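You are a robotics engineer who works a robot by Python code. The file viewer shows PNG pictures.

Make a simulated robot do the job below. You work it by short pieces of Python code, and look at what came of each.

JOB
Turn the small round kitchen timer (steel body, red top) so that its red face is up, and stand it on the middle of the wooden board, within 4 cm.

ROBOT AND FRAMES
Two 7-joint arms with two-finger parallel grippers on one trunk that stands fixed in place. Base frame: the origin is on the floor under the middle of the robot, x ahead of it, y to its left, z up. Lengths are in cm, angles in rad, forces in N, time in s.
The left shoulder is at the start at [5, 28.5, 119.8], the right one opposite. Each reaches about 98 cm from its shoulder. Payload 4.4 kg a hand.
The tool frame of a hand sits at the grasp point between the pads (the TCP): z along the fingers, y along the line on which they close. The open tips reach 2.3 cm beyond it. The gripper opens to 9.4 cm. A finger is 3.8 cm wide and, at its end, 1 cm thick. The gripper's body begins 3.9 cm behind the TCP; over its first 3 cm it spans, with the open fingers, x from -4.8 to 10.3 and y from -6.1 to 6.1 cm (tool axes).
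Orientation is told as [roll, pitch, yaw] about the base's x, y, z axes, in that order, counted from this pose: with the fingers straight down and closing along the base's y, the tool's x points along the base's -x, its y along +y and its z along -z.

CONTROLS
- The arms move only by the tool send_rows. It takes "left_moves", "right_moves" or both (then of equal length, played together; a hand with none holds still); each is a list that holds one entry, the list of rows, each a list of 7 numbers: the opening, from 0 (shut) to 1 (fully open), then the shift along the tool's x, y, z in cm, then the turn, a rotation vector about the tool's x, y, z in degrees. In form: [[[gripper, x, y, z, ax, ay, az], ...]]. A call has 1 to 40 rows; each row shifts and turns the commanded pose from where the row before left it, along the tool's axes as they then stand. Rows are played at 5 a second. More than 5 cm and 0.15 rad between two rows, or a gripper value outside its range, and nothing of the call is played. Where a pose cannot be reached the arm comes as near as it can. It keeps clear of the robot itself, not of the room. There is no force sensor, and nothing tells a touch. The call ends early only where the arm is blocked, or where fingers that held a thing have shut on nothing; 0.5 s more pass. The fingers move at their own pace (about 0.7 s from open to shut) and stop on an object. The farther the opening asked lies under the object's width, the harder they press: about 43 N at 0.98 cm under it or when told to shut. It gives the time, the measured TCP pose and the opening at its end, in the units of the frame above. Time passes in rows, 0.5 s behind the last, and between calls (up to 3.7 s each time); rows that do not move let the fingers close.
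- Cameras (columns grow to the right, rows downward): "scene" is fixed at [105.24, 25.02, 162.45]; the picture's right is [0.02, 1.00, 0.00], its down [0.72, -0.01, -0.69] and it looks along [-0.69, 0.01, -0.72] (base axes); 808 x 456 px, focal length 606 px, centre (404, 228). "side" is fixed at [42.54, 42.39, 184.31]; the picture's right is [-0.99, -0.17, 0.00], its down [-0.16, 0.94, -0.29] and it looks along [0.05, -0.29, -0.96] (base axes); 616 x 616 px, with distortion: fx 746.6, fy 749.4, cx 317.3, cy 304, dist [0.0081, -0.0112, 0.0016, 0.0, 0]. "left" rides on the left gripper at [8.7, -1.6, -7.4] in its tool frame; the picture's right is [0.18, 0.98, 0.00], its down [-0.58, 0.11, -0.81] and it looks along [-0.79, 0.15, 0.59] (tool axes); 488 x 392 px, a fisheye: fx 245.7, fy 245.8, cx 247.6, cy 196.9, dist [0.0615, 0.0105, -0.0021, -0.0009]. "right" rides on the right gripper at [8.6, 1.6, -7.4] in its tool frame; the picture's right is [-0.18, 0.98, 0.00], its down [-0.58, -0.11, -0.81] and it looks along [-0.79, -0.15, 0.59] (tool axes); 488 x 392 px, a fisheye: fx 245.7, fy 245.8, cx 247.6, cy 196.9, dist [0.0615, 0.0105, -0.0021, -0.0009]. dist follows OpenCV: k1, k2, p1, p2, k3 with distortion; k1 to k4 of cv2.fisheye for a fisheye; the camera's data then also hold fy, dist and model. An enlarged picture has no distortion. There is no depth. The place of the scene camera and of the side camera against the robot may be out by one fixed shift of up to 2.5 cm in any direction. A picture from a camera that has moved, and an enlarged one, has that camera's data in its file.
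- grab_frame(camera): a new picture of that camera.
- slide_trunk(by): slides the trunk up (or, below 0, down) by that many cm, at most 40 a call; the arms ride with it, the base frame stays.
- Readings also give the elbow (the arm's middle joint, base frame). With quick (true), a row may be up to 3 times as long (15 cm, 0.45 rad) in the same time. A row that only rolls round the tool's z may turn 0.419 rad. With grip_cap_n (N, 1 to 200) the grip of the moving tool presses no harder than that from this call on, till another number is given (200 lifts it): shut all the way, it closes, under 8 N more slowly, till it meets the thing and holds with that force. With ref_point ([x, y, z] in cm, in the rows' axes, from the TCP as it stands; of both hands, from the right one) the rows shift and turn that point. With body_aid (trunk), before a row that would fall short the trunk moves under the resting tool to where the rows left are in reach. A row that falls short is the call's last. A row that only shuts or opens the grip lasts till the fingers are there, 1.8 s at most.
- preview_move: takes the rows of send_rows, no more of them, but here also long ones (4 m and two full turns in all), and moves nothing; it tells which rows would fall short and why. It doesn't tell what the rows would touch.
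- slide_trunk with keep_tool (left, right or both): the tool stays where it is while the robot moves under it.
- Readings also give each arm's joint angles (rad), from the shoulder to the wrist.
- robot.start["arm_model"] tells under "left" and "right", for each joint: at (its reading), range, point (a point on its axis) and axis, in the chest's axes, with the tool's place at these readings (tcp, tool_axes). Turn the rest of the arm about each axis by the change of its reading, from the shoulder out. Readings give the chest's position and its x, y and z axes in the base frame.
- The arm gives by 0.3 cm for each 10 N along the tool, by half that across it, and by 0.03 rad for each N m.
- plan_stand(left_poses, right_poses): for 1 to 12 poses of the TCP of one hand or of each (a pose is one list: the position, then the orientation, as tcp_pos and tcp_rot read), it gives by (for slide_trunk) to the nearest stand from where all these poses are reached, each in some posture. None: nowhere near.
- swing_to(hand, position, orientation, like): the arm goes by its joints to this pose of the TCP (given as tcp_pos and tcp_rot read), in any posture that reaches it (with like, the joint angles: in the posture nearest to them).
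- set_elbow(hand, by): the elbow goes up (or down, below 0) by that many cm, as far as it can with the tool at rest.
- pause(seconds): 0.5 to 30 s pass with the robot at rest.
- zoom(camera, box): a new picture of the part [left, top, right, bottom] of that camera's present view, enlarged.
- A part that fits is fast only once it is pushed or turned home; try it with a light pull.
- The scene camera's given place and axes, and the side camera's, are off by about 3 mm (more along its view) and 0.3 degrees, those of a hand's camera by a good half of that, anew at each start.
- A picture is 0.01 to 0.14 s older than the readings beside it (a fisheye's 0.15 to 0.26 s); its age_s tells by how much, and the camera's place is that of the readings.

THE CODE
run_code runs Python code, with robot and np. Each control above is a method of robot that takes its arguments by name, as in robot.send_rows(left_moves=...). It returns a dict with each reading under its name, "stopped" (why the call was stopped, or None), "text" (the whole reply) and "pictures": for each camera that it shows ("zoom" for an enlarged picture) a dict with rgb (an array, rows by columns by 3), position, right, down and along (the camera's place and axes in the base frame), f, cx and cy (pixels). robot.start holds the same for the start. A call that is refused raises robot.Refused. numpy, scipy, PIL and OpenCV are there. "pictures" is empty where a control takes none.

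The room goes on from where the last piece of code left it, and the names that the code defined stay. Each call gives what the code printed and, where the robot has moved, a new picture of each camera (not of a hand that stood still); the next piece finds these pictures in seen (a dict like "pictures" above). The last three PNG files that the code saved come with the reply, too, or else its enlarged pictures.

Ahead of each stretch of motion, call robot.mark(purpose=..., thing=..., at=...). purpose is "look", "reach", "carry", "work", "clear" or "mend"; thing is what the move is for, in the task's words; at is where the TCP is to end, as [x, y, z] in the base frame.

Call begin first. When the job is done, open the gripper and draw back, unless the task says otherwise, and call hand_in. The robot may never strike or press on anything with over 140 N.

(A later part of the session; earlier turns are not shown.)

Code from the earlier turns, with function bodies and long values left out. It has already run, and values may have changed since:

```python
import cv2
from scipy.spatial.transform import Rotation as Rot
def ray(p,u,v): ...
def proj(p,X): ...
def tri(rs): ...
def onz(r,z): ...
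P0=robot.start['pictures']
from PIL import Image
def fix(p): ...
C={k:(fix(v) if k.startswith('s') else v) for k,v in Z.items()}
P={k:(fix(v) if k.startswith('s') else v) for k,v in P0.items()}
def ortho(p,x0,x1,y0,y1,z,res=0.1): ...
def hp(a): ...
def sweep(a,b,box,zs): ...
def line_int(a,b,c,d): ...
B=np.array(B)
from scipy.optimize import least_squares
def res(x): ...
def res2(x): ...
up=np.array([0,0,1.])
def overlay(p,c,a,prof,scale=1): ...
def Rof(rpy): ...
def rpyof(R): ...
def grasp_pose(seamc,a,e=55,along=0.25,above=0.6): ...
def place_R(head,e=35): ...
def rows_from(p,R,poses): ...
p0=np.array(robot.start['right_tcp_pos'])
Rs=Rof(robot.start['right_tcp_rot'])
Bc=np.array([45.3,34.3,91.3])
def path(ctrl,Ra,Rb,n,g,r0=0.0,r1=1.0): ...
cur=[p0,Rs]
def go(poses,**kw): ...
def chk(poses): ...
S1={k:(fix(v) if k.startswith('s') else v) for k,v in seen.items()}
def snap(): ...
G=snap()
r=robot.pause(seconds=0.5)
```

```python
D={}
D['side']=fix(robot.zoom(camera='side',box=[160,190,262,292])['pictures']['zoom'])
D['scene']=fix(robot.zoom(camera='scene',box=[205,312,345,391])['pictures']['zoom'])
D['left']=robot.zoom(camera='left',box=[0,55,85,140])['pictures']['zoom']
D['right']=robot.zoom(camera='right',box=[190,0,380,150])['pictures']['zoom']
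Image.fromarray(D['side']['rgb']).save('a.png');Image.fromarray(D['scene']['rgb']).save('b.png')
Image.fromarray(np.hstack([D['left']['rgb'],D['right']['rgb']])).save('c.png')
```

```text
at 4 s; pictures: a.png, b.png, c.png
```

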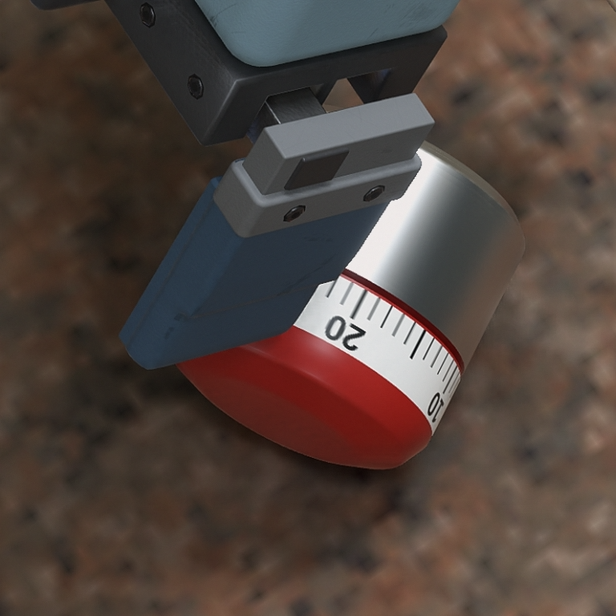

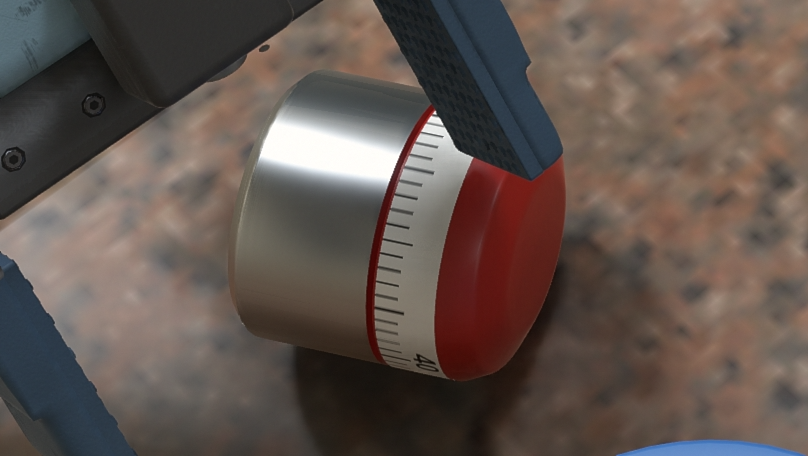

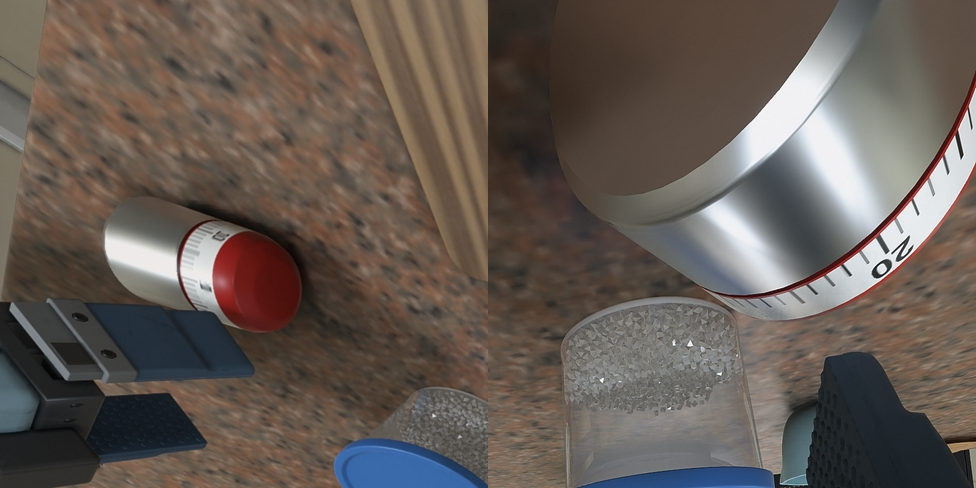

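```python
seam2={'side':[(345,269),(380,287),(420,314),(452,343),(465,368)],
       'scene':[(432,105),(405,142),(382,200),(367,275),(367,330),(380,361)],
       'left':[(215,219),(192,227),(179,250),(178,280),(187,305)],
       'right':[(225,292),(260,295),(300,287),(350,261),(400,214),(450,145),(485,75)]}
def fit_seam(cams,seam,x0,r=3.05):
    t=np.linspace(0,2*np.pi,4000)
    def res(x):
        c=x[:3];a=np.array([np.cos(x[3]),np.sin(x[3]),0]);o=[];b=np.cross([0,0,1],a)
        pts=c+r*(np.outer(np.cos(t),b)+np.outer(np.sin(t),[0,0,1]))
        for k,v in seam.items():
            uv=proj(cams[k],pts);s=(c-cams[k]['position'])@cams[k]['along']/cams[k]['f']
            for q in v:o.append(np.min(np.linalg.norm(uv-q,axis=1))*s*(3 if k=='right' else 1))
        return o
    s=least_squares(res,x0,diff_step=3e-4);print(s.x,np.degrees(s.x[3]),np.array(s.fun));return s.x
x=fit_seam(D,seam2,[60.7,10,92.9,np.radians(70)])
seamc=x[:3];a=np.array([np.cos(x[3]),np.sin(x[3]),0])
prof=[(-3.6,2.75),(-3.3,3.05),(0,3.05),(1.5,3.0),(2.6,2.0)]
ims=[overlay(D[k],seamc,a,prof) for k in ('side','right','left','scene')]
ims=[cv2.resize(i,(int(i.shape[1]*450/i.shape[0]),450)) for i in ims]
Image.fromarray(np.hstack(ims)).save('ov.png')
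```

```text
[60.57 10.1  93.09  1.28] 73.35549877625469 [0.03 0.08 0.09 0.1  0.02 0.15 0.09 0.08 0.09 0.01 0.28 0.17 0.08 0.07
 0.03 0.28 0.09 0.01 0.   0.01 0.16 0.12 0.33]
at 4 s; pictures: none, as the robot has not moved
```

View /workdir/runs/start0/ov.png

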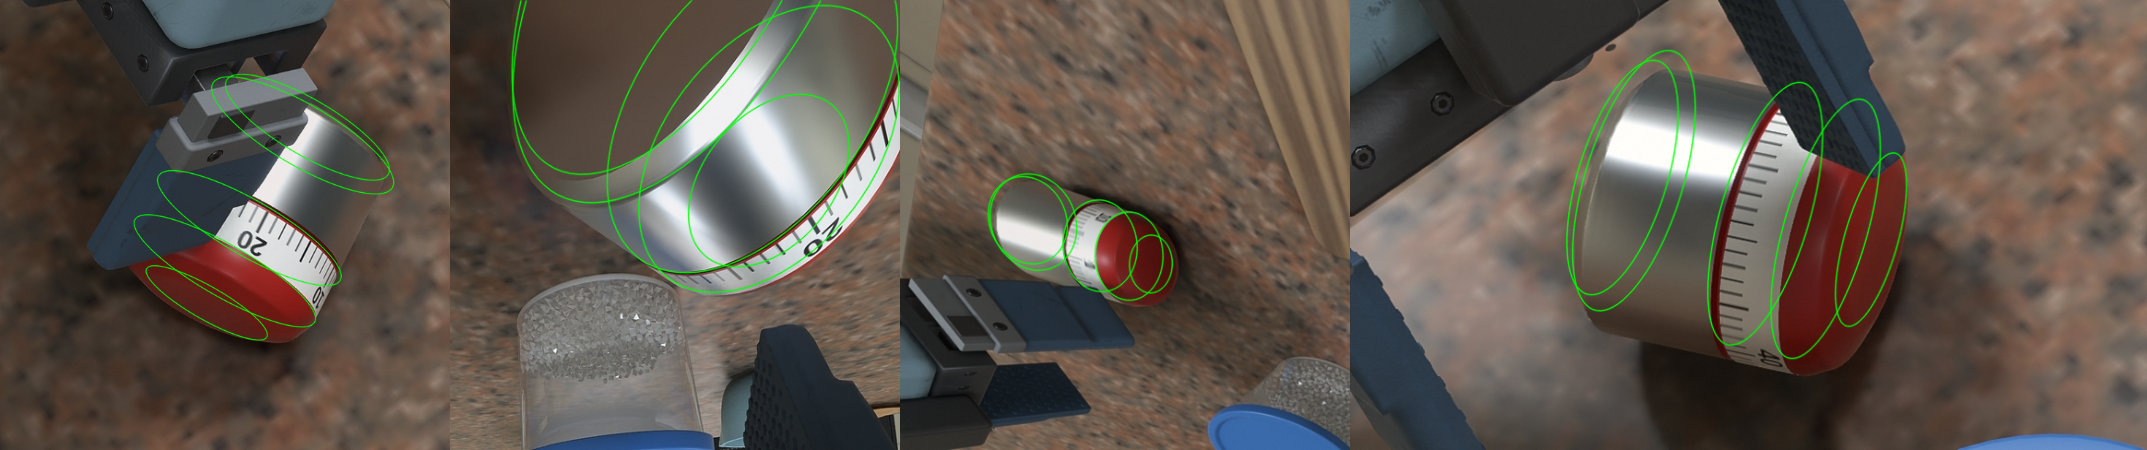

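```python
seamc=np.array([60.7,10.08,92.95]);ang=np.radians(74.5);a=np.array([np.cos(ang),np.sin(ang),0])
zc=fix(robot.zoom(camera='side',box=[200,100,302,202])['pictures']['zoom'])
pn=np.array(r['right_tcp_pos']);Rn=Rof(r['right_tcp_rot'])
im=np.ascontiguousarray(zc['rgb']).copy()
cr=np.array([-0.18,0.98,0]);cd=np.array([-0.58,-0.11,-0.81]);ca=np.array([-0.79,-0.15,0.59]);cp=np.array([8.6,1.6,-7.5])
def box(w,h,d0,d1): return np.array([cp+i*w*cr+j*h*cd-k*ca for i in(-1,1) for j in(-1,1) for k in(d0,d1)])
def drawbox(im,cam,pts,sc=1,off=(0,0)):
    uv=(proj(cam,pts)-off)*sc
    for i in range(8):
        for m in (1,2,4):
            if i<i^m: cv2.line(im,tuple(map(int,uv[i])),tuple(map(int,uv[i^m])),(0,255,0),1)
bx=box(1.2,1.2,0,2.2)
drawbox(im,zc,pn+bx@Rn.T)
im2=cv2.resize(np.ascontiguousarray(P['side']['rgb'][0:77,360:437]),None,fx=8,fy=8,interpolation=cv2.INTER_CUBIC)
drawbox(im2,P['side'],p0+bx@Rs.T,8,(360,0))
Image.fromarray(np.hstack([im,im2])).save('cam.png');print(bx)
F=np.diag([-1.,-1,1])
for e in (38,42,45,50):
    pg,Rg=grasp_pose(seamc,a,e,0.0,0.7);Rg=Rg@F
    Rp=place_R(70,90-e)@F
    pp=Bc+Rp@Rg.T@(pg-(seamc-3.55*a))
    poses=[(1,pg-4*Rg[:,2]+5*up,Rg),(1,pg,Rg),(1,pg+5*up,Rg),(1,pp+5*up,Rp),(1,pp,Rp),(1,pp-8*Rp[:,2],Rp)]
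    print(e,Rp@Rg.T@a,rpyof(Rg),robot.preview_move(right_moves=[rows_from(cur[0],cur[1],poses)])['text'])
```

```text
[[ 9.51  0.56 -6.53]
 [11.25  0.89 -7.83]
 [ 8.12  0.29 -8.47]
 [ 9.86  0.62 -9.77]
 [ 9.08  2.91 -6.53]
 [10.82  3.24 -7.83]
 [ 7.69  2.64 -8.47]
 [ 9.43  2.97 -9.77]]
38 [-0.  0.  1.] [-0.    0.91  1.3 ] right hand would fall short: row 1, 2, 3, 4 (row 1: joint 7 at its end (1 is at the shoulder); short by 2.6 cm and 0.698 rad; another posture of the arm reaches the last pose; with body_aid the robot looks for a place from which the rows are in reach)
42 [-0.  0.  1.] [0.   0.84 1.3 ] right hand would fall short: row 1, 2, 3, 4 (row 1: joint 7 at its end (1 is at the shoulder); short by 2.5 cm and 0.663 rad; another posture of the arm reaches the last pose; with body_aid the robot looks for a place from which the rows are in reach)
45 [-0. -0.  1.] [0.   0.79 1.3 ] right hand would fall short: row 1, 2, 3, 4 (row 1: joint 7 at its end (1 is at the shoulder); short by 2.4 cm and 0.611 rad; another posture of the arm reaches the last pose; with body_aid the robot looks for a place from which the rows are in reach)
50 [-0. -0.  1.] [0.  0.7 1.3] right hand would fall short: row 1, 2, 3, 4 (row 1: joint 7 at its end (1 is at the shoulder); short by 2.2 cm and 0.559 rad; another posture of the arm reaches the last pose; with body_aid the robot looks for a place from which the rows are in reach)
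at 4 s; pictures: scene, side, cam.png
```

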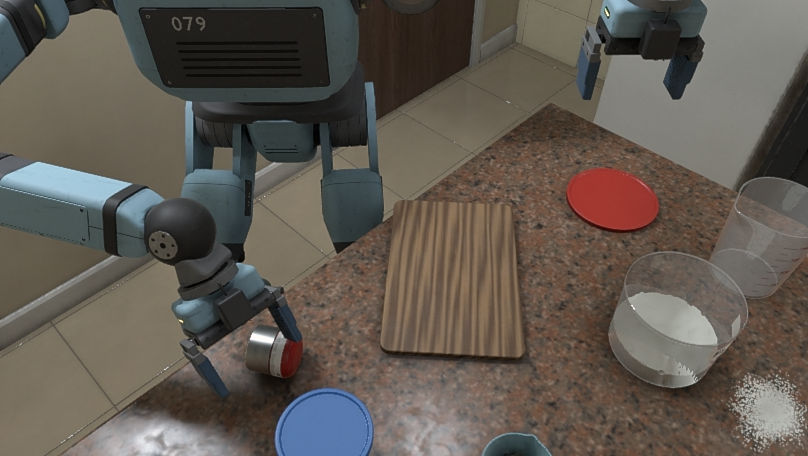

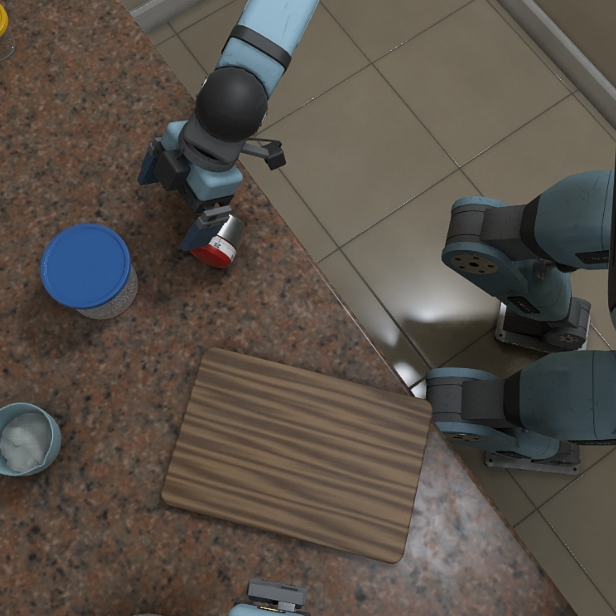

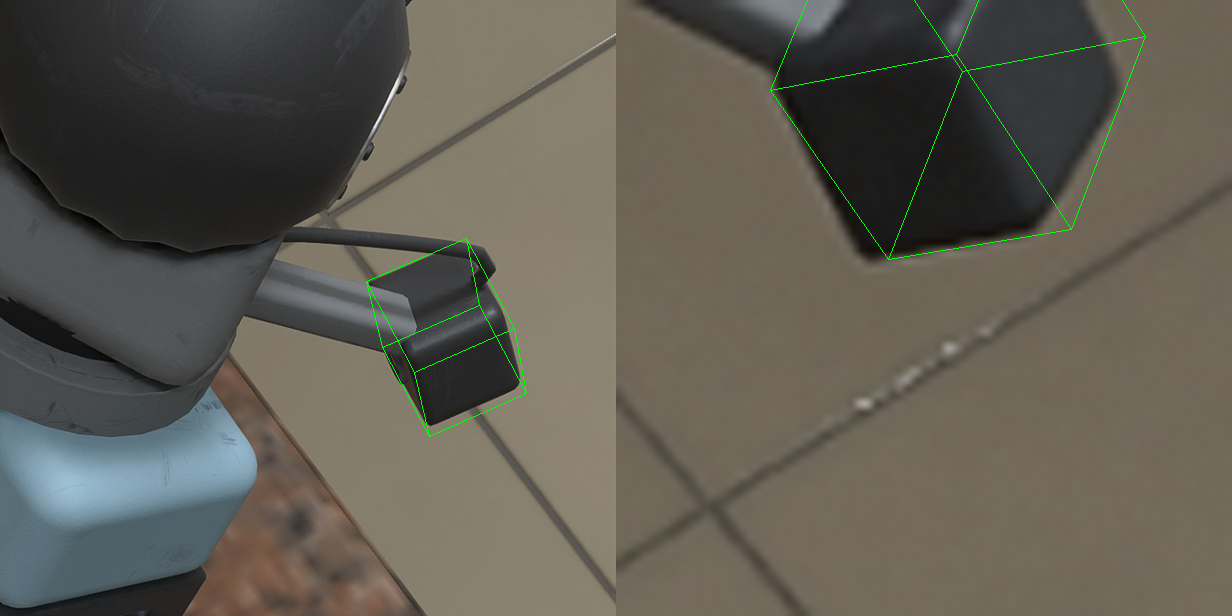

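```python
AM=robot.start['arm_model'];chest=np.array([0.13,-0.04,119.85])
def fk(q,hand='right'):
    m=AM[hand];R=np.eye(3);t=np.zeros(3);pts=[]
    for i in range(7):
        p=np.array(m['point'][i]);ax=np.array(m['axis'][i]);pts.append(R@p+t+chest)
        Q=Rot.from_rotvec(ax/np.linalg.norm(ax)*(q[i]-m['at'][i])).as_matrix()
        t=t+R@(p-Q@p);R=R@Q
    return R@np.array(m['tcp'])+t+chest,R@np.array(m['tool_axes']).T,np.array(pts)
def ik(q0,p,R,hand='right'):
    rg=np.array(AM[hand]['range'])
    def f(q):
        a_,b_,_=fk(q,hand);return np.r_[a_-p,30*Rot.from_matrix(b_@R.T).as_rotvec(),0.3*(q-q0)]
    s=least_squares(f,np.clip(q0,rg[:,0]+1e-3,rg[:,1]-1e-3),bounds=(rg[:,0],rg[:,1]));return s.x,np.linalg.norm(s.fun[:6])
qn=np.array(r['right_joint angles']);print(fk(qn)[0])
def track(q,ps,show=3):
    for i,(g,p,R) in enumerate(ps):
        q2,e=ik(q,p,R)
        if i%show==0 or i==len(ps)-1:print(i,p,q2,round(e,2),'dq',round(np.abs(q2-q).max(),2),'elbow',fk(q2)[2][3])
        q=q2
    return q
for e in (52,56,60):
    pg,Rg=grasp_pose(seamc,a,e,0.0,0.7)
    print('rot',np.degrees(Rot.from_matrix(Rg@cur[1].T).as_rotvec()),np.degrees(Rot.from_matrix(Rg@cur[1].T).magnitude()))
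    for head in (75,100,120):
        Rp=place_R(head,90-e)
        pp=Bc+Rp@Rg.T@(pg-(seamc-3.55*a))
        poses=[(1,pg-8*Rg[:,2],Rg),(1,pg,Rg),(1,pg+5*up,Rg),(1,pp+5*up,Rp),(1,pp,Rp),(1,pp-8*Rp[:,2],Rp)]
        print(e,head,Rp@Rg.T@a,rpyof(Rg),robot.preview_move(right_moves=[rows_from(cur[0],cur[1],poses)])['text'])
pg,Rg=grasp_pose(seamc,a,56,0.0,0.7);pre=pg-8*Rg[:,2]
ps=path([cur[0],cur[0]+[0,0,4],pre-4*Rg[:,2],pre],cur[1],Rg,28,1.0)
q=track(qn,ps);q=track(q,path([pre,pg],Rg,Rg,5,1),9)
for head in (75,110):
    Rp=place_R(head,34);pp=Bc+Rp@Rg.T@(pg-(seamc-3.55*a))
    track(q,path([pg,pg+12*up,pp+10*up,pp],Rg,Rp,24,0,0.1,0.9))
```

```text
[ 64.62   8.15 100.21]
rot [  -2.08   -3.47 -149.01] 149.0667023997467
52 75 [0. 0. 1.] [ 0.   -0.66 -1.84] right hand would fall short: row 1 (row 1: joint 2, 6 at its end (1 is at the shoulder); short by 0.7 cm and 0.175 rad; another posture of the arm reaches the last pose; with body_aid the robot looks for a place from which the rows are in reach)
52 100 [-0.  0.  1.] [ 0.   -0.66 -1.84] right hand would fall short: row 1 (row 1: joint 2, 6 at its end (1 is at the shoulder); short by 0.7 cm and 0.175 rad; another posture of the arm reaches the last pose; with body_aid the robot looks for a place from which the rows are in reach)
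52 120 [-0.  0.  1.] [ 0.   -0.66 -1.84] right hand would fall short: row 1 (row 1: joint 2, 6 at its end (1 is at the shoulder); short by 0.7 cm and 0.175 rad; another posture of the arm reaches the last pose; with body_aid the robot looks for a place from which the rows are in reach)
rot [   0.69    1.16 -149.05] 149.05704101439483
56 75 [0. 0. 1.] [ 0.   -0.59 -1.84] every row is in reach
56 100 [-0.  0.  1.] [ 0.   -0.59 -1.84] every row is in reach
56 120 [-0.  0.  1.] [ 0.   -0.59 -1.84] every row is in reach
rot [   3.47    5.79 -148.93] 149.086021551605
60 75 [-0. -0.  1.] [ 0.   -0.52 -1.84] every row is in reach
60 100 [ 0. -0.  1.] [ 0.   -0.52 -1.84] every row is in reach
60 120 [ 0. -0.  1.] [ 0.   -0.52 -1.84] every row is in reach
0 [ 64.37   8.18 100.17] [ 1.5   0.24 -1.64  1.57 -2.02  0.99 -2.43] 0.0 dq 0.02 elbow [ 46.32 -36.44 116.96]
3 [ 64.35   8.24 100.69] [ 1.51  0.22 -1.64  1.57 -2.09  1.06 -2.26] 0.0 dq 0.07 elbow [ 46.48 -35.7  117.34]
6 [ 64.25   8.67 101.62] [ 1.53  0.17 -1.64  1.56 -2.17  1.21 -1.97] 0.0 dq 0.1 elbow [ 46.83 -33.54 117.97]
9 [ 63.99   9.73 102.46] [ 1.54  0.07 -1.63  1.5  -2.2   1.43 -1.65] 0.0 dq 0.11 elbow [ 47.14 -29.58 118.47]
12 [ 63.61  11.21 102.9 ] [ 1.54 -0.05 -1.62  1.36 -2.18  1.66 -1.34] 0.0 dq 0.1 elbow [ 46.94 -24.43 118.31]
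15 [ 63.14  12.78 102.89] [ 1.51 -0.18 -1.58  1.17 -2.14  1.87 -1.05] 0.0 dq 0.09 elbow [ 46.04 -19.16 117.39]
18 [ 62.63  14.13 102.38] [ 1.48 -0.29 -1.55  0.96 -2.08  2.01 -0.78] 0.0 dq 0.09 elbow [ 44.66 -14.64 116.39]
21 [ 62.17  14.74 101.39] [ 1.54 -0.36 -1.68  0.78 -1.8   2.01 -0.51] 0.0 dq 0.08 elbow [ 43.62 -11.69 118.39]
24 [ 61.95  14.55 100.56] [ 1.55 -0.39 -1.76  0.69 -1.62  2.01 -0.33] 0.0 dq 0.05 elbow [ 43.15 -10.61 118.87]
27 [ 61.9   14.39 100.28] [ 1.56 -0.4  -1.79  0.67 -1.56  2.01 -0.27] 0.0 dq 0.01 elbow [ 43.05 -10.41 118.93]
0 [61.77 13.94 99.59] [ 1.55 -0.38 -1.79  0.69 -1.56  2.   -0.25] 0.0 dq 0.03 elbow [ 43.35 -11.06 118.64]
4 [60.7  10.08 93.65] [ 1.49 -0.26 -1.82  0.88 -1.58  1.93 -0.17] 0.0 dq 0.02 elbow [ 45.   -15.79 115.95]
0 [60.7  10.08 93.83] [ 1.49 -0.26 -1.82  0.88 -1.58  1.93 -0.17] 0.0 dq 0.0 elbow [ 45.02 -15.82 116.05]
3 [60.42 10.5  96.26] [ 1.52 -0.24 -1.79  0.92 -1.56  1.94 -0.14] 0.0 dq 0.03 elbow [ 45.33 -16.47 117.4 ]
6 [58.74 13.05 99.79] [ 1.56 -0.19 -1.69  1.06 -1.55  1.83 -0.05] 0.0 dq 0.05 elbow [ 45.96 -18.54 119.  ]
9 [ 55.59  17.8  102.01] [ 1.54 -0.15 -1.58  1.23 -1.59  1.61  0.08] 0.0 dq 0.09 elbow [ 46.35 -20.33 118.67]
12 [ 51.9   23.37 102.45] [ 1.48 -0.13 -1.51  1.39 -1.74  1.31  0.22] 0.0 dq 0.1 elbow [ 46.36 -21.25 116.05]
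15 [ 48.43  28.62 101.23] [ 1.37 -0.14 -1.51  1.49 -1.99  1.02  0.36] 0.0 dq 0.09 elbow [ 45.66 -20.88 111.71]
18 [45.95 32.37 98.5 ] [ 1.24 -0.16 -1.53  1.51 -2.28  0.81  0.48] 0.0 dq 0.09 elbow [ 44.01 -19.84 106.42]
21 [45.15 33.58 95.56] [ 1.15 -0.17 -1.55  1.49 -2.41  0.72  0.52] 0.0 dq 0.02 elbow [ 42.66 -19.4  103.25]
23 [45.12 33.62 94.85] [ 1.14 -0.17 -1.56  1.48 -2.42  0.71  0.52] 0.0 dq 0.0 elbow [ 42.49 -19.38 102.87]
0 [60.7  10.08 93.83] [ 1.49 -0.26 -1.82  0.88 -1.58  1.93 -0.17] 0.0 dq 0.0 elbow [ 45.02 -15.82 116.05]
3 [60.43 10.49 96.24] [ 1.52 -0.25 -1.79  0.92 -1.56  1.94 -0.16] 0.0 dq 0.02 elbow [ 45.32 -16.44 117.38]
6 [58.8  13.03 99.78] [ 1.55 -0.2  -1.68  1.04 -1.53  1.85 -0.15] 0.0 dq 0.04 elbow [ 45.9  -18.32 118.77]
9 [ 55.74  17.79 102.01] [ 1.52 -0.16 -1.55  1.17 -1.52  1.65 -0.17] 0.0 dq 0.07 elbow [ 46.21 -19.82 117.88]
12 [ 52.14  23.38 102.45] [ 1.43 -0.15 -1.44  1.28 -1.55  1.39 -0.25] 0.0 dq 0.09 elbow [ 45.99 -20.43 114.16]
15 [ 48.75  28.65 101.23] [ 1.28 -0.16 -1.38  1.32 -1.59  1.14 -0.4 ] 0.0 dq 0.08 elbow [ 44.68 -19.75 108.59]
18 [46.34 32.4  98.49] [ 1.14 -0.2  -1.35  1.3  -1.58  0.95 -0.6 ] 0.0 dq 0.07 elbow [ 42.34 -18.38 103.13]
21 [45.57 33.6  95.55] [ 1.06 -0.21 -1.35  1.26 -1.57  0.89 -0.72] 0.0 dq 0.02 elbow [ 40.77 -17.71 100.34]
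23 [45.54 33.64 94.85] [ 1.05 -0.21 -1.35  1.25 -1.57  0.89 -0.73] 0.0 dq 0.0 elbow [ 40.57 -17.67 100.01]
at 4 s; pictures: scene, side
```

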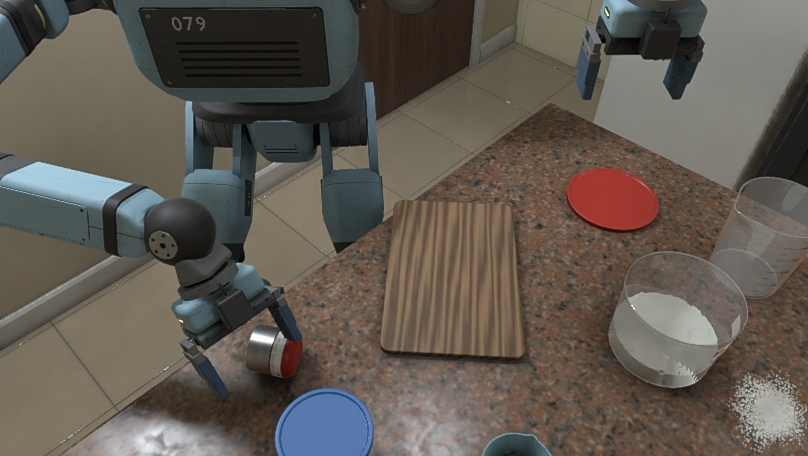

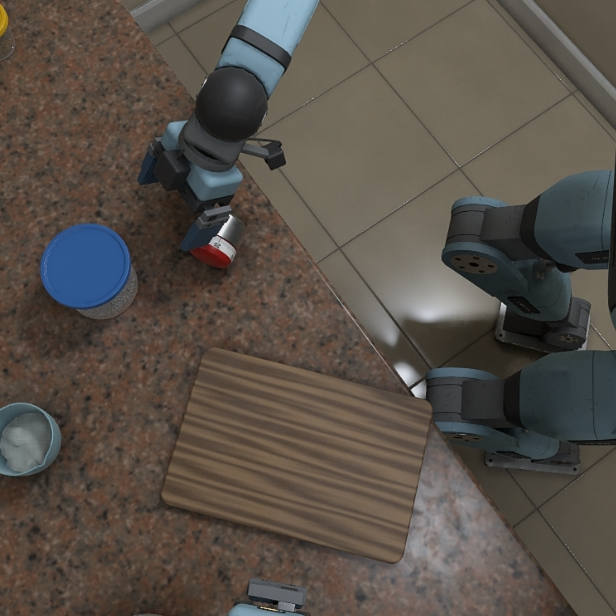

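```python
def trap(t,f=0.2):
    t=np.clip(t,0,1);v=1/(1-f)
    return v*t*t/(2*f) if t<f else (1-v*(1-t)**2/(2*f) if t>1-f else v*(t-f/2))
def path2(ctrl,Ra,Rb,n,g,r0=0.0,r1=1.0,f=0.2):
    ps=path(ctrl,Ra,Rb,n,g);w=Rot.from_matrix(Rb@Ra.T).as_rotvec()
    return [(g,p,Rot.from_rotvec(w*trap(((i+1)/n-r0)/(r1-r0),f)).as_matrix()@Ra) for i,(g,p,_) in enumerate(ps)]
def grid(x,y,z): return np.array(np.meshgrid(np.linspace(*x,6),np.linspace(*y,6),np.linspace(*z,6))).reshape(3,-1).T
GP=np.vstack([grid((-1.9,1.9),(4.7,5.9),(-3.9,2.3)),grid((-1.9,1.9),(-5.9,-4.7),(-3.9,2.3)),grid((-2.5,2.5),(-6.1,6.1),(-6.9,-3.9)),grid((-4.8,0),(-2,2),(-8,-3.9)),grid((-3.3,3.3),(-5.5,5.5),(-11,-6.9)),grid((-4,4),(-4,4),(-20,-11)),bx])
def clear(ps):
    mj=mt=mz=99
    for g,p,R in ps:
        W=p+GP@R.T
        dj=np.hypot(np.maximum(np.linalg.norm(W[:,:2]-[74.55,17.7],axis=1)-5.55,0),np.maximum(W[:,2]-98.8,0)).min()
        h=(W-seamc)@a;rr=np.linalg.norm(W-seamc-np.outer(h,a),axis=1)
        dt=np.hypot(np.maximum(rr-3.05,0),np.maximum(np.maximum(h-2.7,-3.6-h),0)).min()
        mj=min(mj,dj);mt=min(mt,dt);mz=min(mz,W[:,2].min())
    print('jar %.1f timer %.1f lowest %.1f'%(mj,mt,mz));return mj,mt,mz
E=57
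pg,Rg=grasp_pose(seamc,a,E,0.0,0.7);pre=pg+6.5*up+1.5*a
ps=path2([cur[0],cur[0]+[-0.5,0.3,2],pre+[0.2,0,2.5],pre],cur[1],Rg,21,1.0,f=0.15)
c1=clear(ps);c2=clear(path([pre,pg],Rg,Rg,8,1))
if chk(ps+path([pre,pg],Rg,Rg,6,1)) and c1[0]>1 and c1[1]>1:
    robot.mark(purpose='reach',thing='kitchen timer',at=pg.tolist())
    r=go(ps)
```

```text
jar 3.0 timer 1.2 lowest 97.2
jar 1.3 timer 0.8 lowest 90.7
27 1.6059410447559563 0.14574786414948374 every row is in reach
time_s: 8.3
left_tcp_pos: [43.3, 53.31, 124.04]
left_tcp_rot: [0.0, 0.0, 0.0]
left_gripper_width: 9.4
left_joint angles: [0.049, 1.941, 0.209, 1.929, 2.011, -1.67, 0.41]
left_elbow: [6.22, 67.53, 135.4]
right_tcp_pos: [61.19, 11.5, 100.16]
right_tcp_rot: [0.001, -0.578, -1.847]
right_gripper_width: 9.39
right_joint angles: [1.621, -0.295, -1.864, 0.853, -1.435, 1.941, -0.187]
right_elbow: [44.49, -14.25, 121.0]
right joints allow a turn about the tool's z of: [3.142, -2.793]
trunk travel left (down, up): [-27.8, 28.6]
chest position: [0.12, -0.03, 119.83]
chest axes: [[1.0, 0.0, 0.0001], [0.0, 1.0, -0.0001], [-0.0001, 0.0001, 1.0]]
cmd [ 61.1   11.53 100.15] [-0.0, -0.576, -1.841]
at 8 s; pictures: scene, right, side
```

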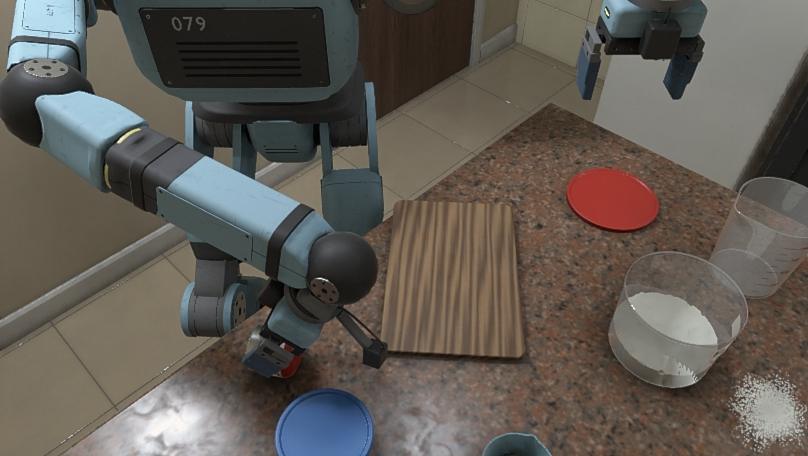

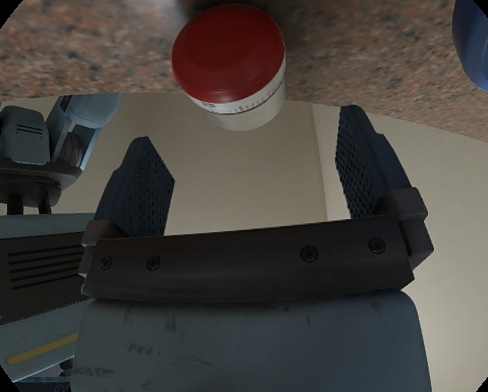

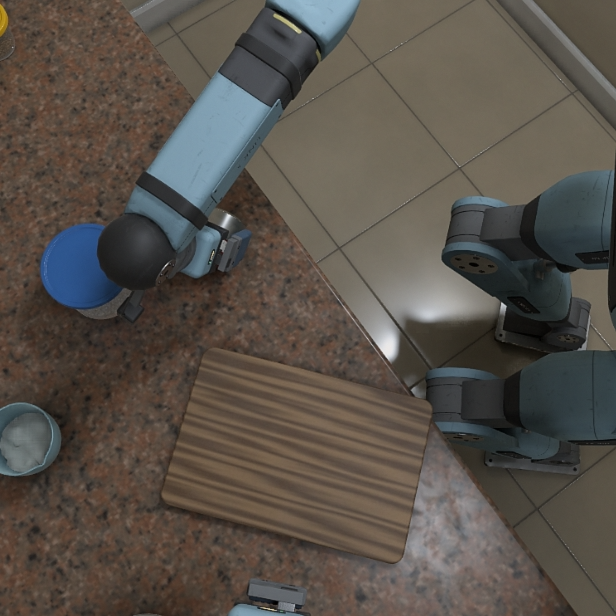

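```python
H=robot.zoom(camera='right',box=[160,0,300,140])['pictures']['zoom']
Hs=fix(robot.zoom(camera='side',box=[100,180,260,340])['pictures']['zoom'])
Hl=robot.zoom(camera='left',box=[0,70,110,180])['pictures']['zoom']
Image.fromarray(np.hstack([cv2.resize(overlay(c,seamc,a,prof),(616,616)) for c in (H,Hs,Hl)])).save('ov3.png')
```

```text
at 8 s; pictures: ov3.png
```

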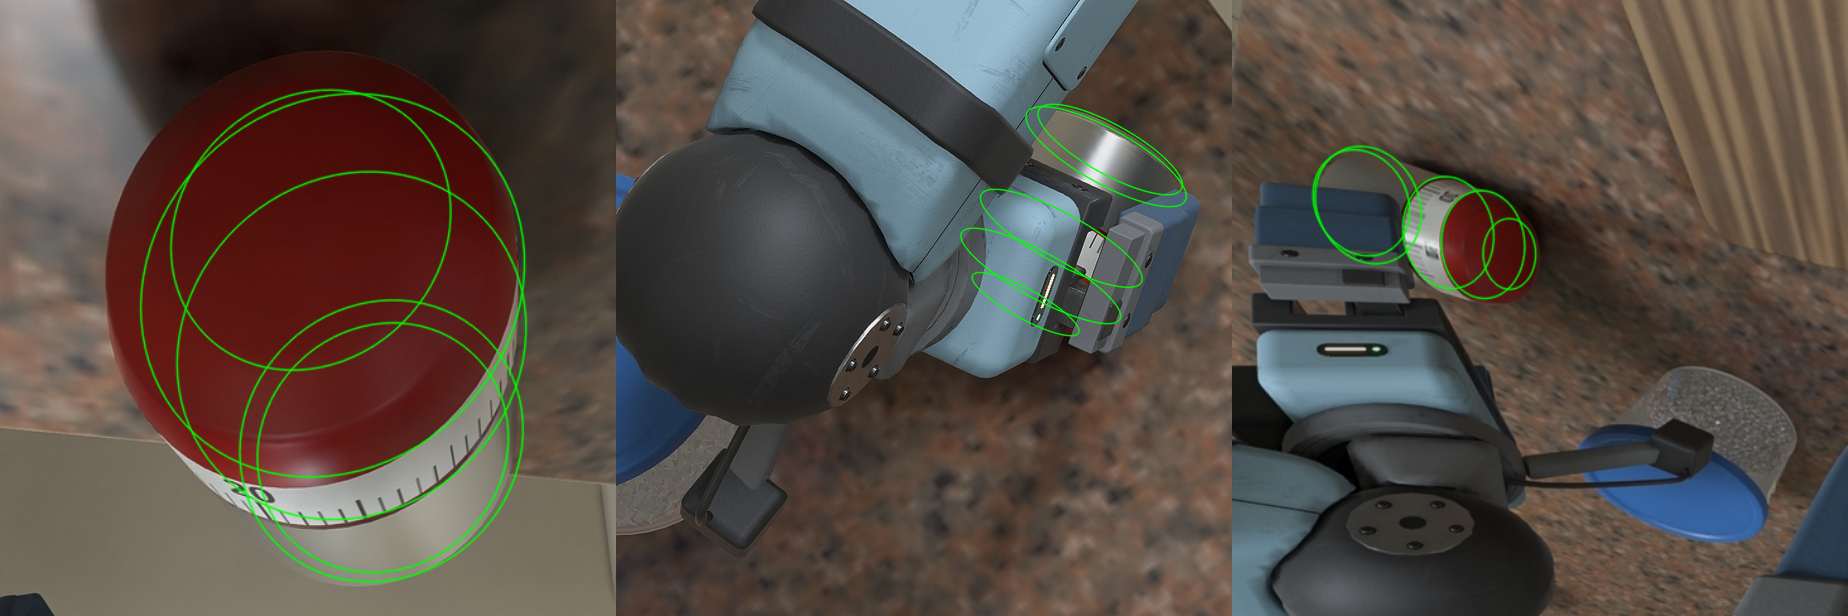

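```python
seamc=seamc+[-0.2,0.05,0]
pg,Rg=grasp_pose(seamc,a,E,0.0,0.7)
ps=path([cur[0],pg+2*up+0.8*a,pg],cur[1],Rg,6,1.0)+[(1.0,pg,Rg),(0.0,pg,Rg)]
if chk(ps):
    robot.mark(purpose='reach',thing='kitchen timer',at=pg.tolist())
    r=go(ps,grip_cap_n=25)
```

```text
8 1.6098416796930128 5.794434514540953e-17 every row is in reach
time_s: 11.5
left_tcp_pos: [43.31, 53.29, 124.04]
left_tcp_rot: [0.0, 0.0, 0.0]
left_gripper_width: 9.4
left_joint angles: [0.049, 1.941, 0.209, 1.929, 2.011, -1.67, 0.41]
left_elbow: [6.22, 67.53, 135.4]
right_tcp_pos: [60.57, 10.03, 93.72]
right_tcp_rot: [0.003, -0.578, -1.845]
right_gripper_width: 6.19
right_joint angles: [1.538, -0.269, -1.913, 0.89, -1.475, 1.864, -0.161]
right_elbow: [44.86, -15.38, 117.38]
right joints allow a turn about the tool's z of: [3.142, -2.793]
trunk travel left (down, up): [-27.8, 28.6]
chest position: [0.13, -0.04, 119.83]
chest axes: [[1.0, 0.0, 0.0], [0.0, 1.0, 0.0], [0.0, 0.0, 1.0]]
cmd [60.5  10.13 93.65] [0.0, -0.576, -1.841]
at 12 s; pictures: scene, right, side
```

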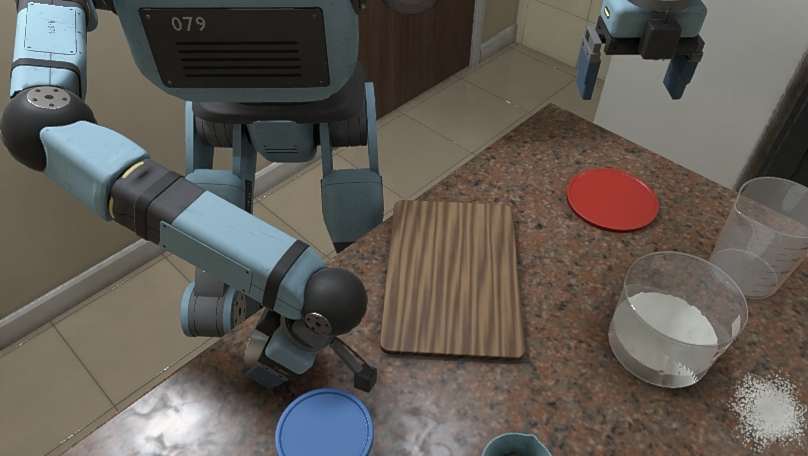

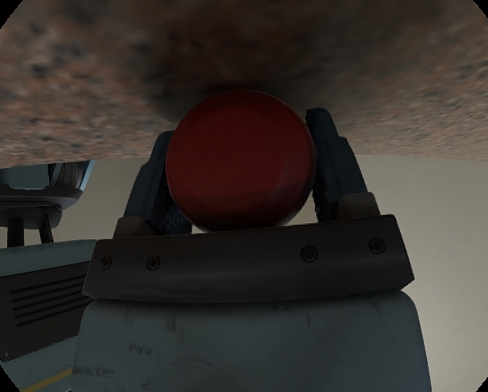

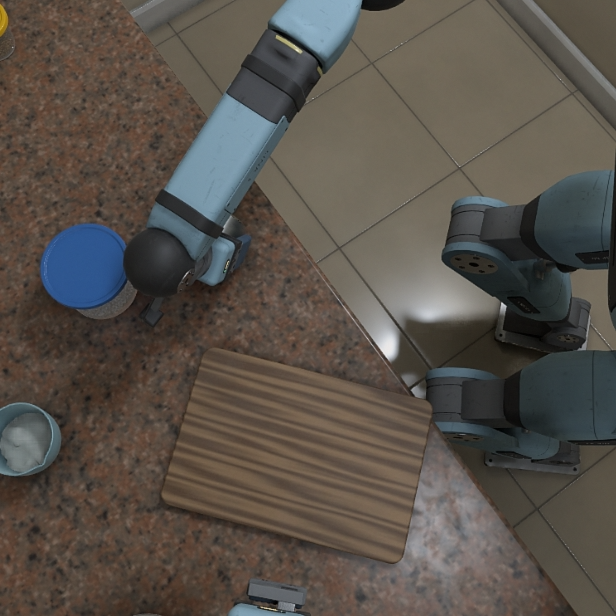

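```python
held0=seen['right']
pm=np.array(r['right_tcp_pos']);Rm=Rof(r['right_tcp_rot'])
a_t=Rg.T@a;seam_t=Rm.T@(seamc-pm);seam_t[1]=0;print(a_t,seam_t)
Rp=place_R(74.5,90-E);print(Rp@a_t)
pp=Bc-Rp@(seam_t-3.55*a_t);print(pp)
hov=pp+2.0*up
ps=path2([cur[0],cur[0]+10*up,hov+8*up,hov],cur[1],Rp,18,0.0,0.1,0.95,f=0.25)
clear(ps)
if chk(ps+[(0,pp,Rp)]):
    robot.mark(purpose='carry',thing='kitchen timer',at=pp.tolist())
    r=go(ps)
```

```text
[ 0.84  0.   -0.54] [0.49 0.   0.6 ]
[ 0. -0.  1.]
[45.09 33.56 94.77]
jar 1.6 timer 0.8 lowest 91.0
19 2.8213245642782003 0.1368885687838692 every row is in reach
time_s: 15.4
left_tcp_pos: [43.33, 53.32, 124.03]
left_tcp_rot: [0.0, 0.0, 0.0]
left_gripper_width: 9.4
left_joint angles: [0.049, 1.941, 0.209, 1.929, 2.009, -1.67, 0.41]
left_elbow: [6.22, 67.61, 135.37]
right_tcp_pos: [45.27, 33.63, 96.89]
right_tcp_rot: [-0.005, 0.997, -1.847]
right_gripper_width: 6.14
right_joint angles: [1.295, -0.173, -1.658, 1.499, -2.409, 0.634, 0.7]
right_elbow: [44.51, -19.12, 108.51]
right joints allow a turn about the tool's z of: [1.92, -4.887]
trunk travel left (down, up): [-27.8, 28.6]
chest position: [0.15, -0.02, 119.88]
chest axes: [[1.0, 0.0, -0.0002], [0.0, 1.0, -0.0003], [0.0002, 0.0003, 1.0]]
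cmd [45.09 33.56 96.77] [-0.0, 0.995, -1.841]
at 15 s; pictures: scene, right, side
```

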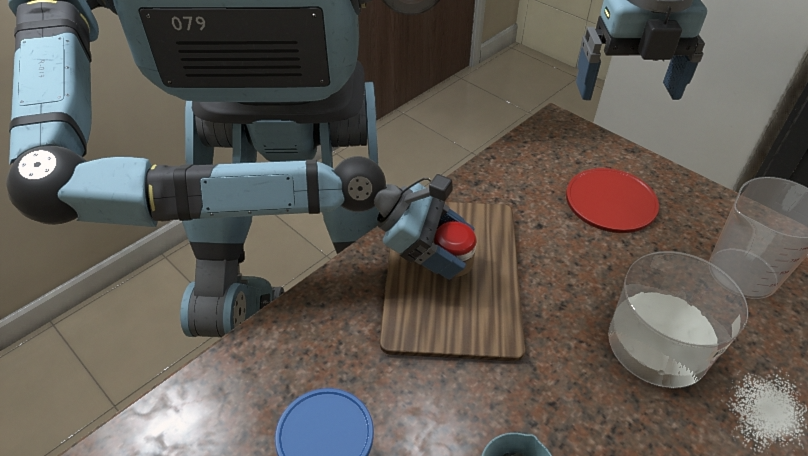

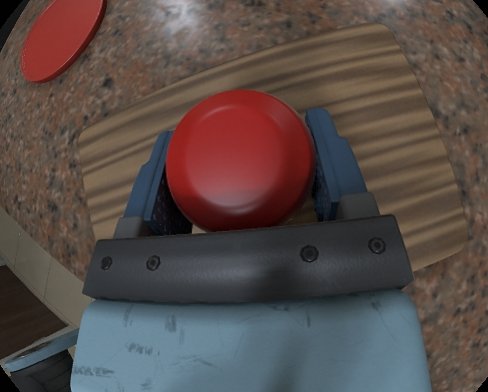

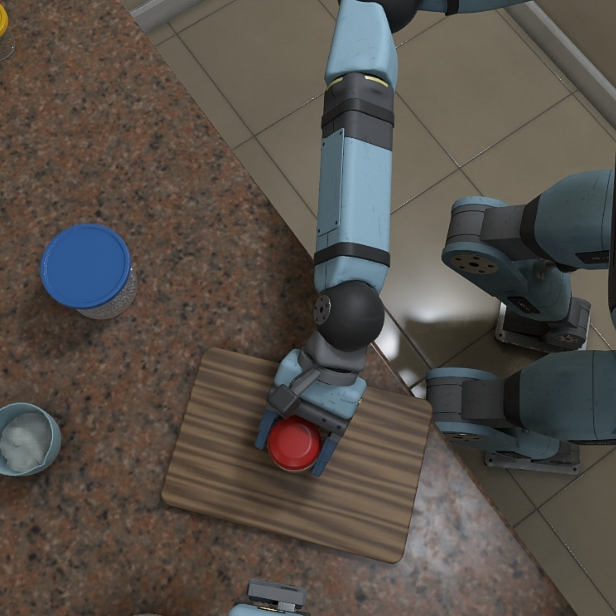

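```python
pm=np.array(r['right_tcp_pos']);Rm=Rof(r['right_tcp_rot']);cc=pm+Rm@seam_t;aa=Rm@a_t;print(cc,aa,cc-3.55*aa)
H=fix(robot.zoom(camera='scene',box=[385,210,525,289])['pictures']['zoom'])
Hs=fix(robot.zoom(camera='side',box=[245,395,347,497])['pictures']['zoom'])
Image.fromarray(overlay(H,cc,aa,prof)).save('ov4.png');Image.fromarray(overlay(Hs,cc,aa,prof)).save('ov5.png')
Image.fromarray(H['rgb']).save('ov6.png')
print(sweep(seen['right'],C['leftb'],(53,59,35,42),np.arange(90.75,92.1,0.25)))
print(sweep(seen['right'],C['rightb'],(53,59,35,42),np.arange(90.75,92.1,0.25)))
```

```text
[45.48 34.37 96.97] [ 0. -0.  1.] [45.47 34.38 93.42]
[(np.float64(90.75), 0.03, 0.99, (-6, 5)), (np.float64(91.0), 0.6, 1.0, (-5, 3)), (np.float64(91.25), 0.98, 1.0, (-4, 1)), (np.float64(91.5), 0.83, 1.0, (-3, -1)), (np.float64(91.75), 0.23, 0.99, (-8, -2)), (np.float64(92.0), -0.33, 0.98, (-7, -4))]
[(np.float64(90.75), 0.75, 1.0, (2, -2)), (np.float64(91.0), 0.96, 1.0, (2, -1)), (np.float64(91.25), 0.99, 0.99, (2, 0)), (np.float64(91.5), 0.83, 0.99, (2, 1)), (np.float64(91.75), 0.55, 0.98, (-5, 3)), (np.float64(92.0), 0.28, 0.98, (0, 3))]
at 15 s; pictures: ov4.png, ov5.png, ov6.png
```

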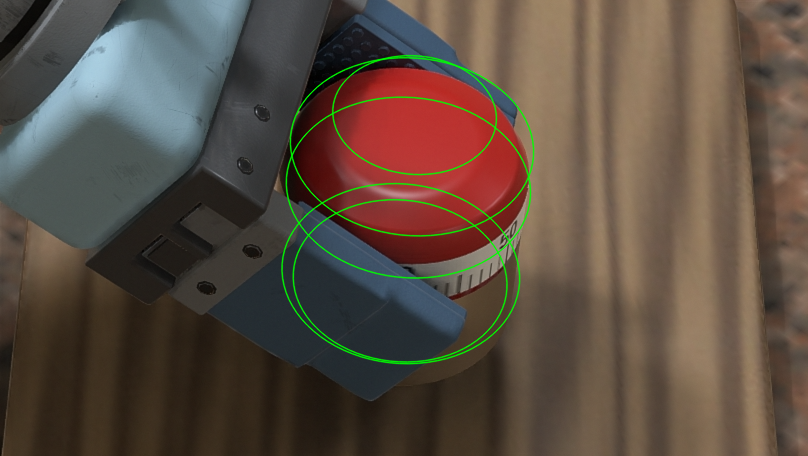

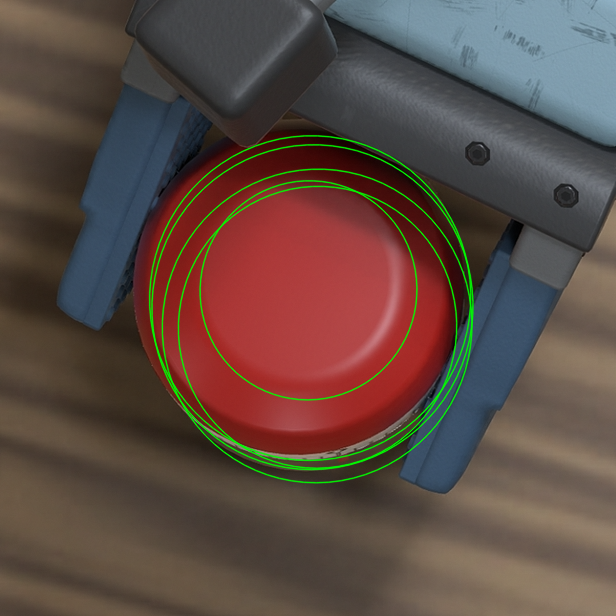

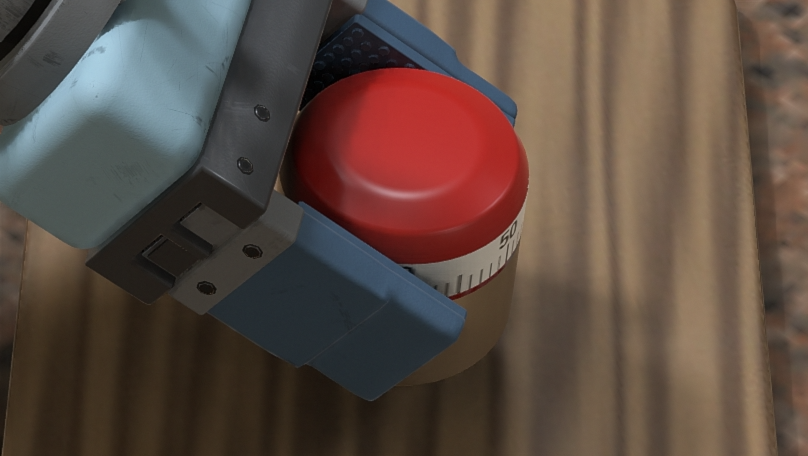

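```python
for t in [(1.9,3.07,2.3),(1.9,4.07,2.3),(-1.9,4.07,2.3),(1.9,-3.07,2.3),(1.9,-4.07,2.3),(-1.9,-4.07,2.3)]:
    W=pm+Rm@np.array(t);print(t,W,proj(H,W)[0],proj(Hs,W)[0])
print(tri([ray(H,408,132),ray(Hs,298,281)]))
```

```text
(1.9, 3.07, 2.3) [49.02 35.66 97.23] [472.53 285.19] [114.78 339.17]
(1.9, 4.07, 2.3) [49.99 35.39 97.23] [464.95 315.8 ] [ 67.52 316.24]
(-1.9, 4.07, 2.3) [49.42 33.41 94.03] [373.79 382.45] [127.61 238.13]
(1.9, -3.07, 2.3) [43.11 37.31 97.25] [516.58 107.29] [408.09 481.46]
(1.9, -4.07, 2.3) [42.15 37.58 97.25] [523.37  79.85] [456.38 504.89]
(-1.9, -4.07, 2.3) [41.58 35.59 94.06] [435.87 149.42] [501.28 418.16]
(array([45.71, 34.21, 99.17]), [0.008302668993178226, 0.008302668993167058])
at 15 s; pictures: none, as the robot has not moved
```

```python
pp=cur[0]-2.12*up
ps=path([cur[0],pp],Rp,Rp,4,0.0)+[(0.0,pp,Rp)]
away=pp-10*Rp[:,2]+7*up
ps2=[(1.0,pp,Rp)]+path([pp,pp-5*Rp[:,2]+1.5*up,away],Rp,Rp,8,1.0)
if chk(ps+ps2):
    robot.mark(purpose='carry',thing='kitchen timer',at=pp.tolist())
    r=go(ps)
    if r['stopped'] is None and abs(r['right_tcp_pos'][2]-pp[2])<0.4:
        robot.mark(purpose='clear',thing='kitchen timer',at=away.tolist())
        r=go(ps2)
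```

```text
14 2.765646123809041 2.4420041279051576e-16 every row is in reach
time_s: 16.4
left_tcp_pos: [43.31, 53.3, 124.04]
left_tcp_rot: [0.0, 0.0, 0.0]
left_gripper_width: 9.4
left_joint angles: [0.049, 1.939, 0.209, 1.93, 2.009, -1.67, 0.412]
left_elbow: [6.22, 67.61, 135.37]
right_tcp_pos: [45.19, 33.5, 94.76]
right_tcp_rot: [-0.002, 0.996, -1.844]
right_gripper_width: 6.14
right_joint angles: [1.257, -0.171, -1.672, 1.482, -2.443, 0.614, 0.695]
right_elbow: [43.82, -19.53, 106.8]
right joints allow a turn about the tool's z of: [1.745, -4.712]
trunk travel left (down, up): [-27.8, 28.6]
chest position: [0.13, -0.03, 119.9]
chest axes: [[1.0, 0.0, 0.0], [0.0, 1.0, -0.0001], [0.0, 0.0001, 1.0]]
cmd [45.09 33.56 94.65] [0.0, 0.995, -1.841]
time_s: 19.1
left_tcp_pos: [43.32, 53.3, 124.03]
left_tcp_rot: [0.0, 0.0, 0.0]
left_gripper_width: 9.4
left_joint angles: [0.049, 1.941, 0.209, 1.929, 2.011, -1.672, 0.41]
left_elbow: [6.02, 67.58, 135.46]
right_tcp_pos: [43.01, 25.62, 107.12]
right_tcp_rot: [-0.003, 0.995, -1.845]
right_gripper_width: 9.4
right_joint angles: [1.433, 0.01, -1.548, 1.819, -2.309, 0.787, 0.749]
right_elbow: [46.9, -26.98, 114.0]
right joints allow a turn about the tool's z of: [2.618, -4.887]
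trunk travel left (down, up): [-27.8, 28.6]
chest position: [0.03, 0.06, 119.83]
chest axes: [[1.0, 0.0, -0.0001], [0.0, 1.0, -0.0001], [0.0001, 0.0001, 1.0]]
cmd [ 42.85  25.48 107.1 ] [0.0, 0.995, -1.841]
at 19 s; pictures: scene, right, side
```

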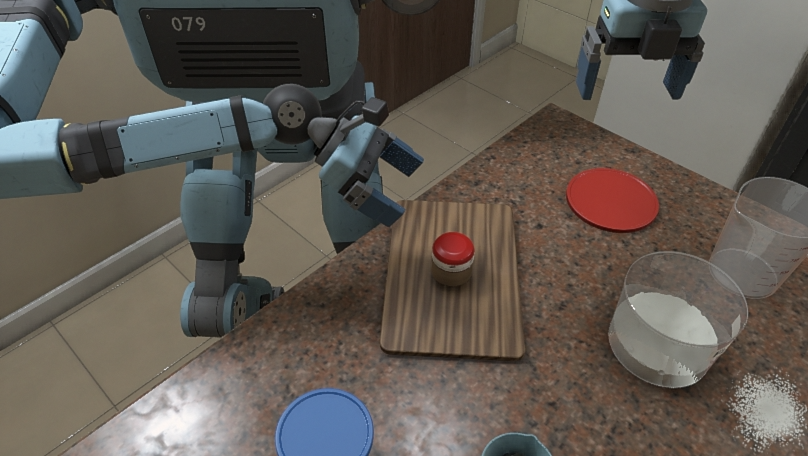

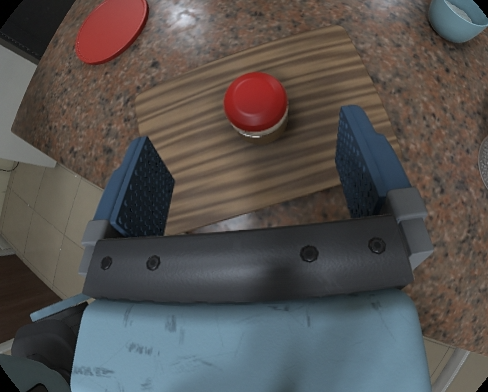

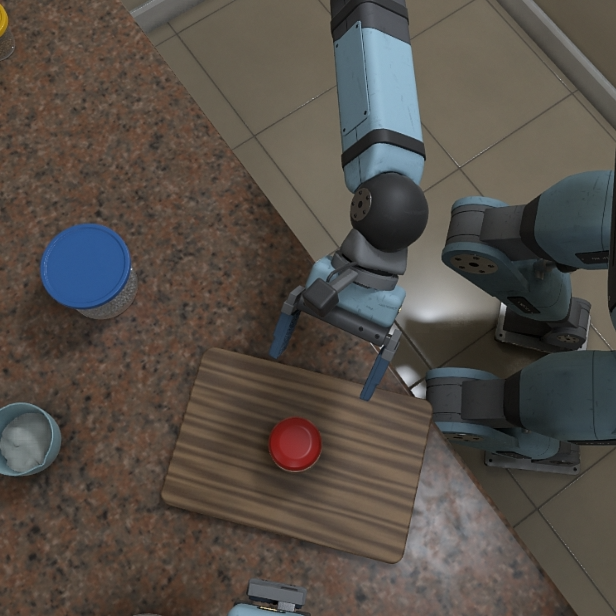

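```python
G=snap()
top,_=tri([ray(G['side'],294.5,441.5),ray(G['scene'],454,245)]);print(top,np.linalg.norm(top[:2]-B.mean(0)[:2]))
H=robot.zoom(camera='scene',box=[385,220,525,299])['pictures']['zoom']
Image.fromarray(H['rgb']).save('end1.png')
Image.fromarray(cv2.absdiff(np.ascontiguousarray(G['side']['rgb']),np.ascontiguousarray(P0['side']['rgb']))).save('end2.png')
```

```text
taken
[45.84 34.03 96.77] 0.5687944285059692
at 19 s; pictures: end1.png, end2.png
```

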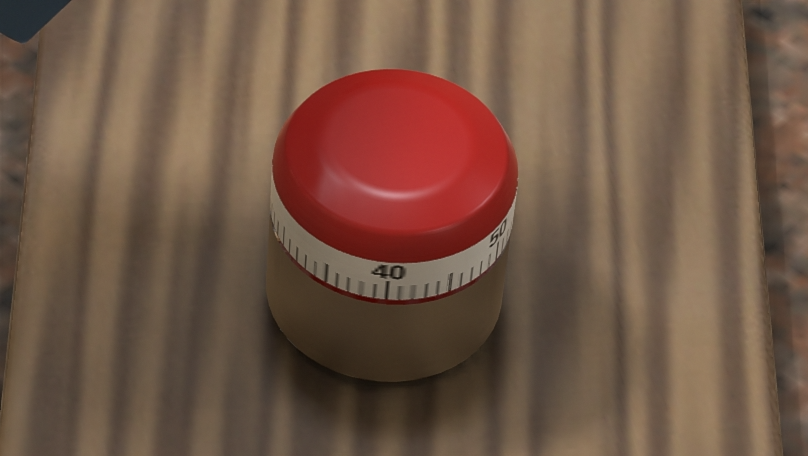

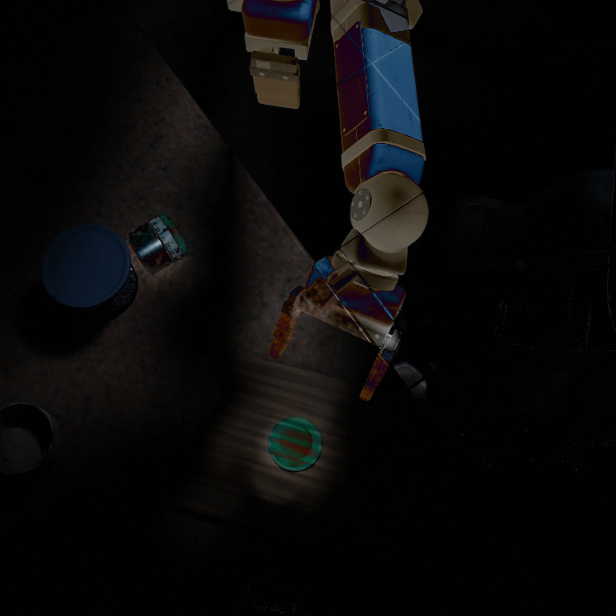

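Request:
hand_in()

```text
Handed in.
```

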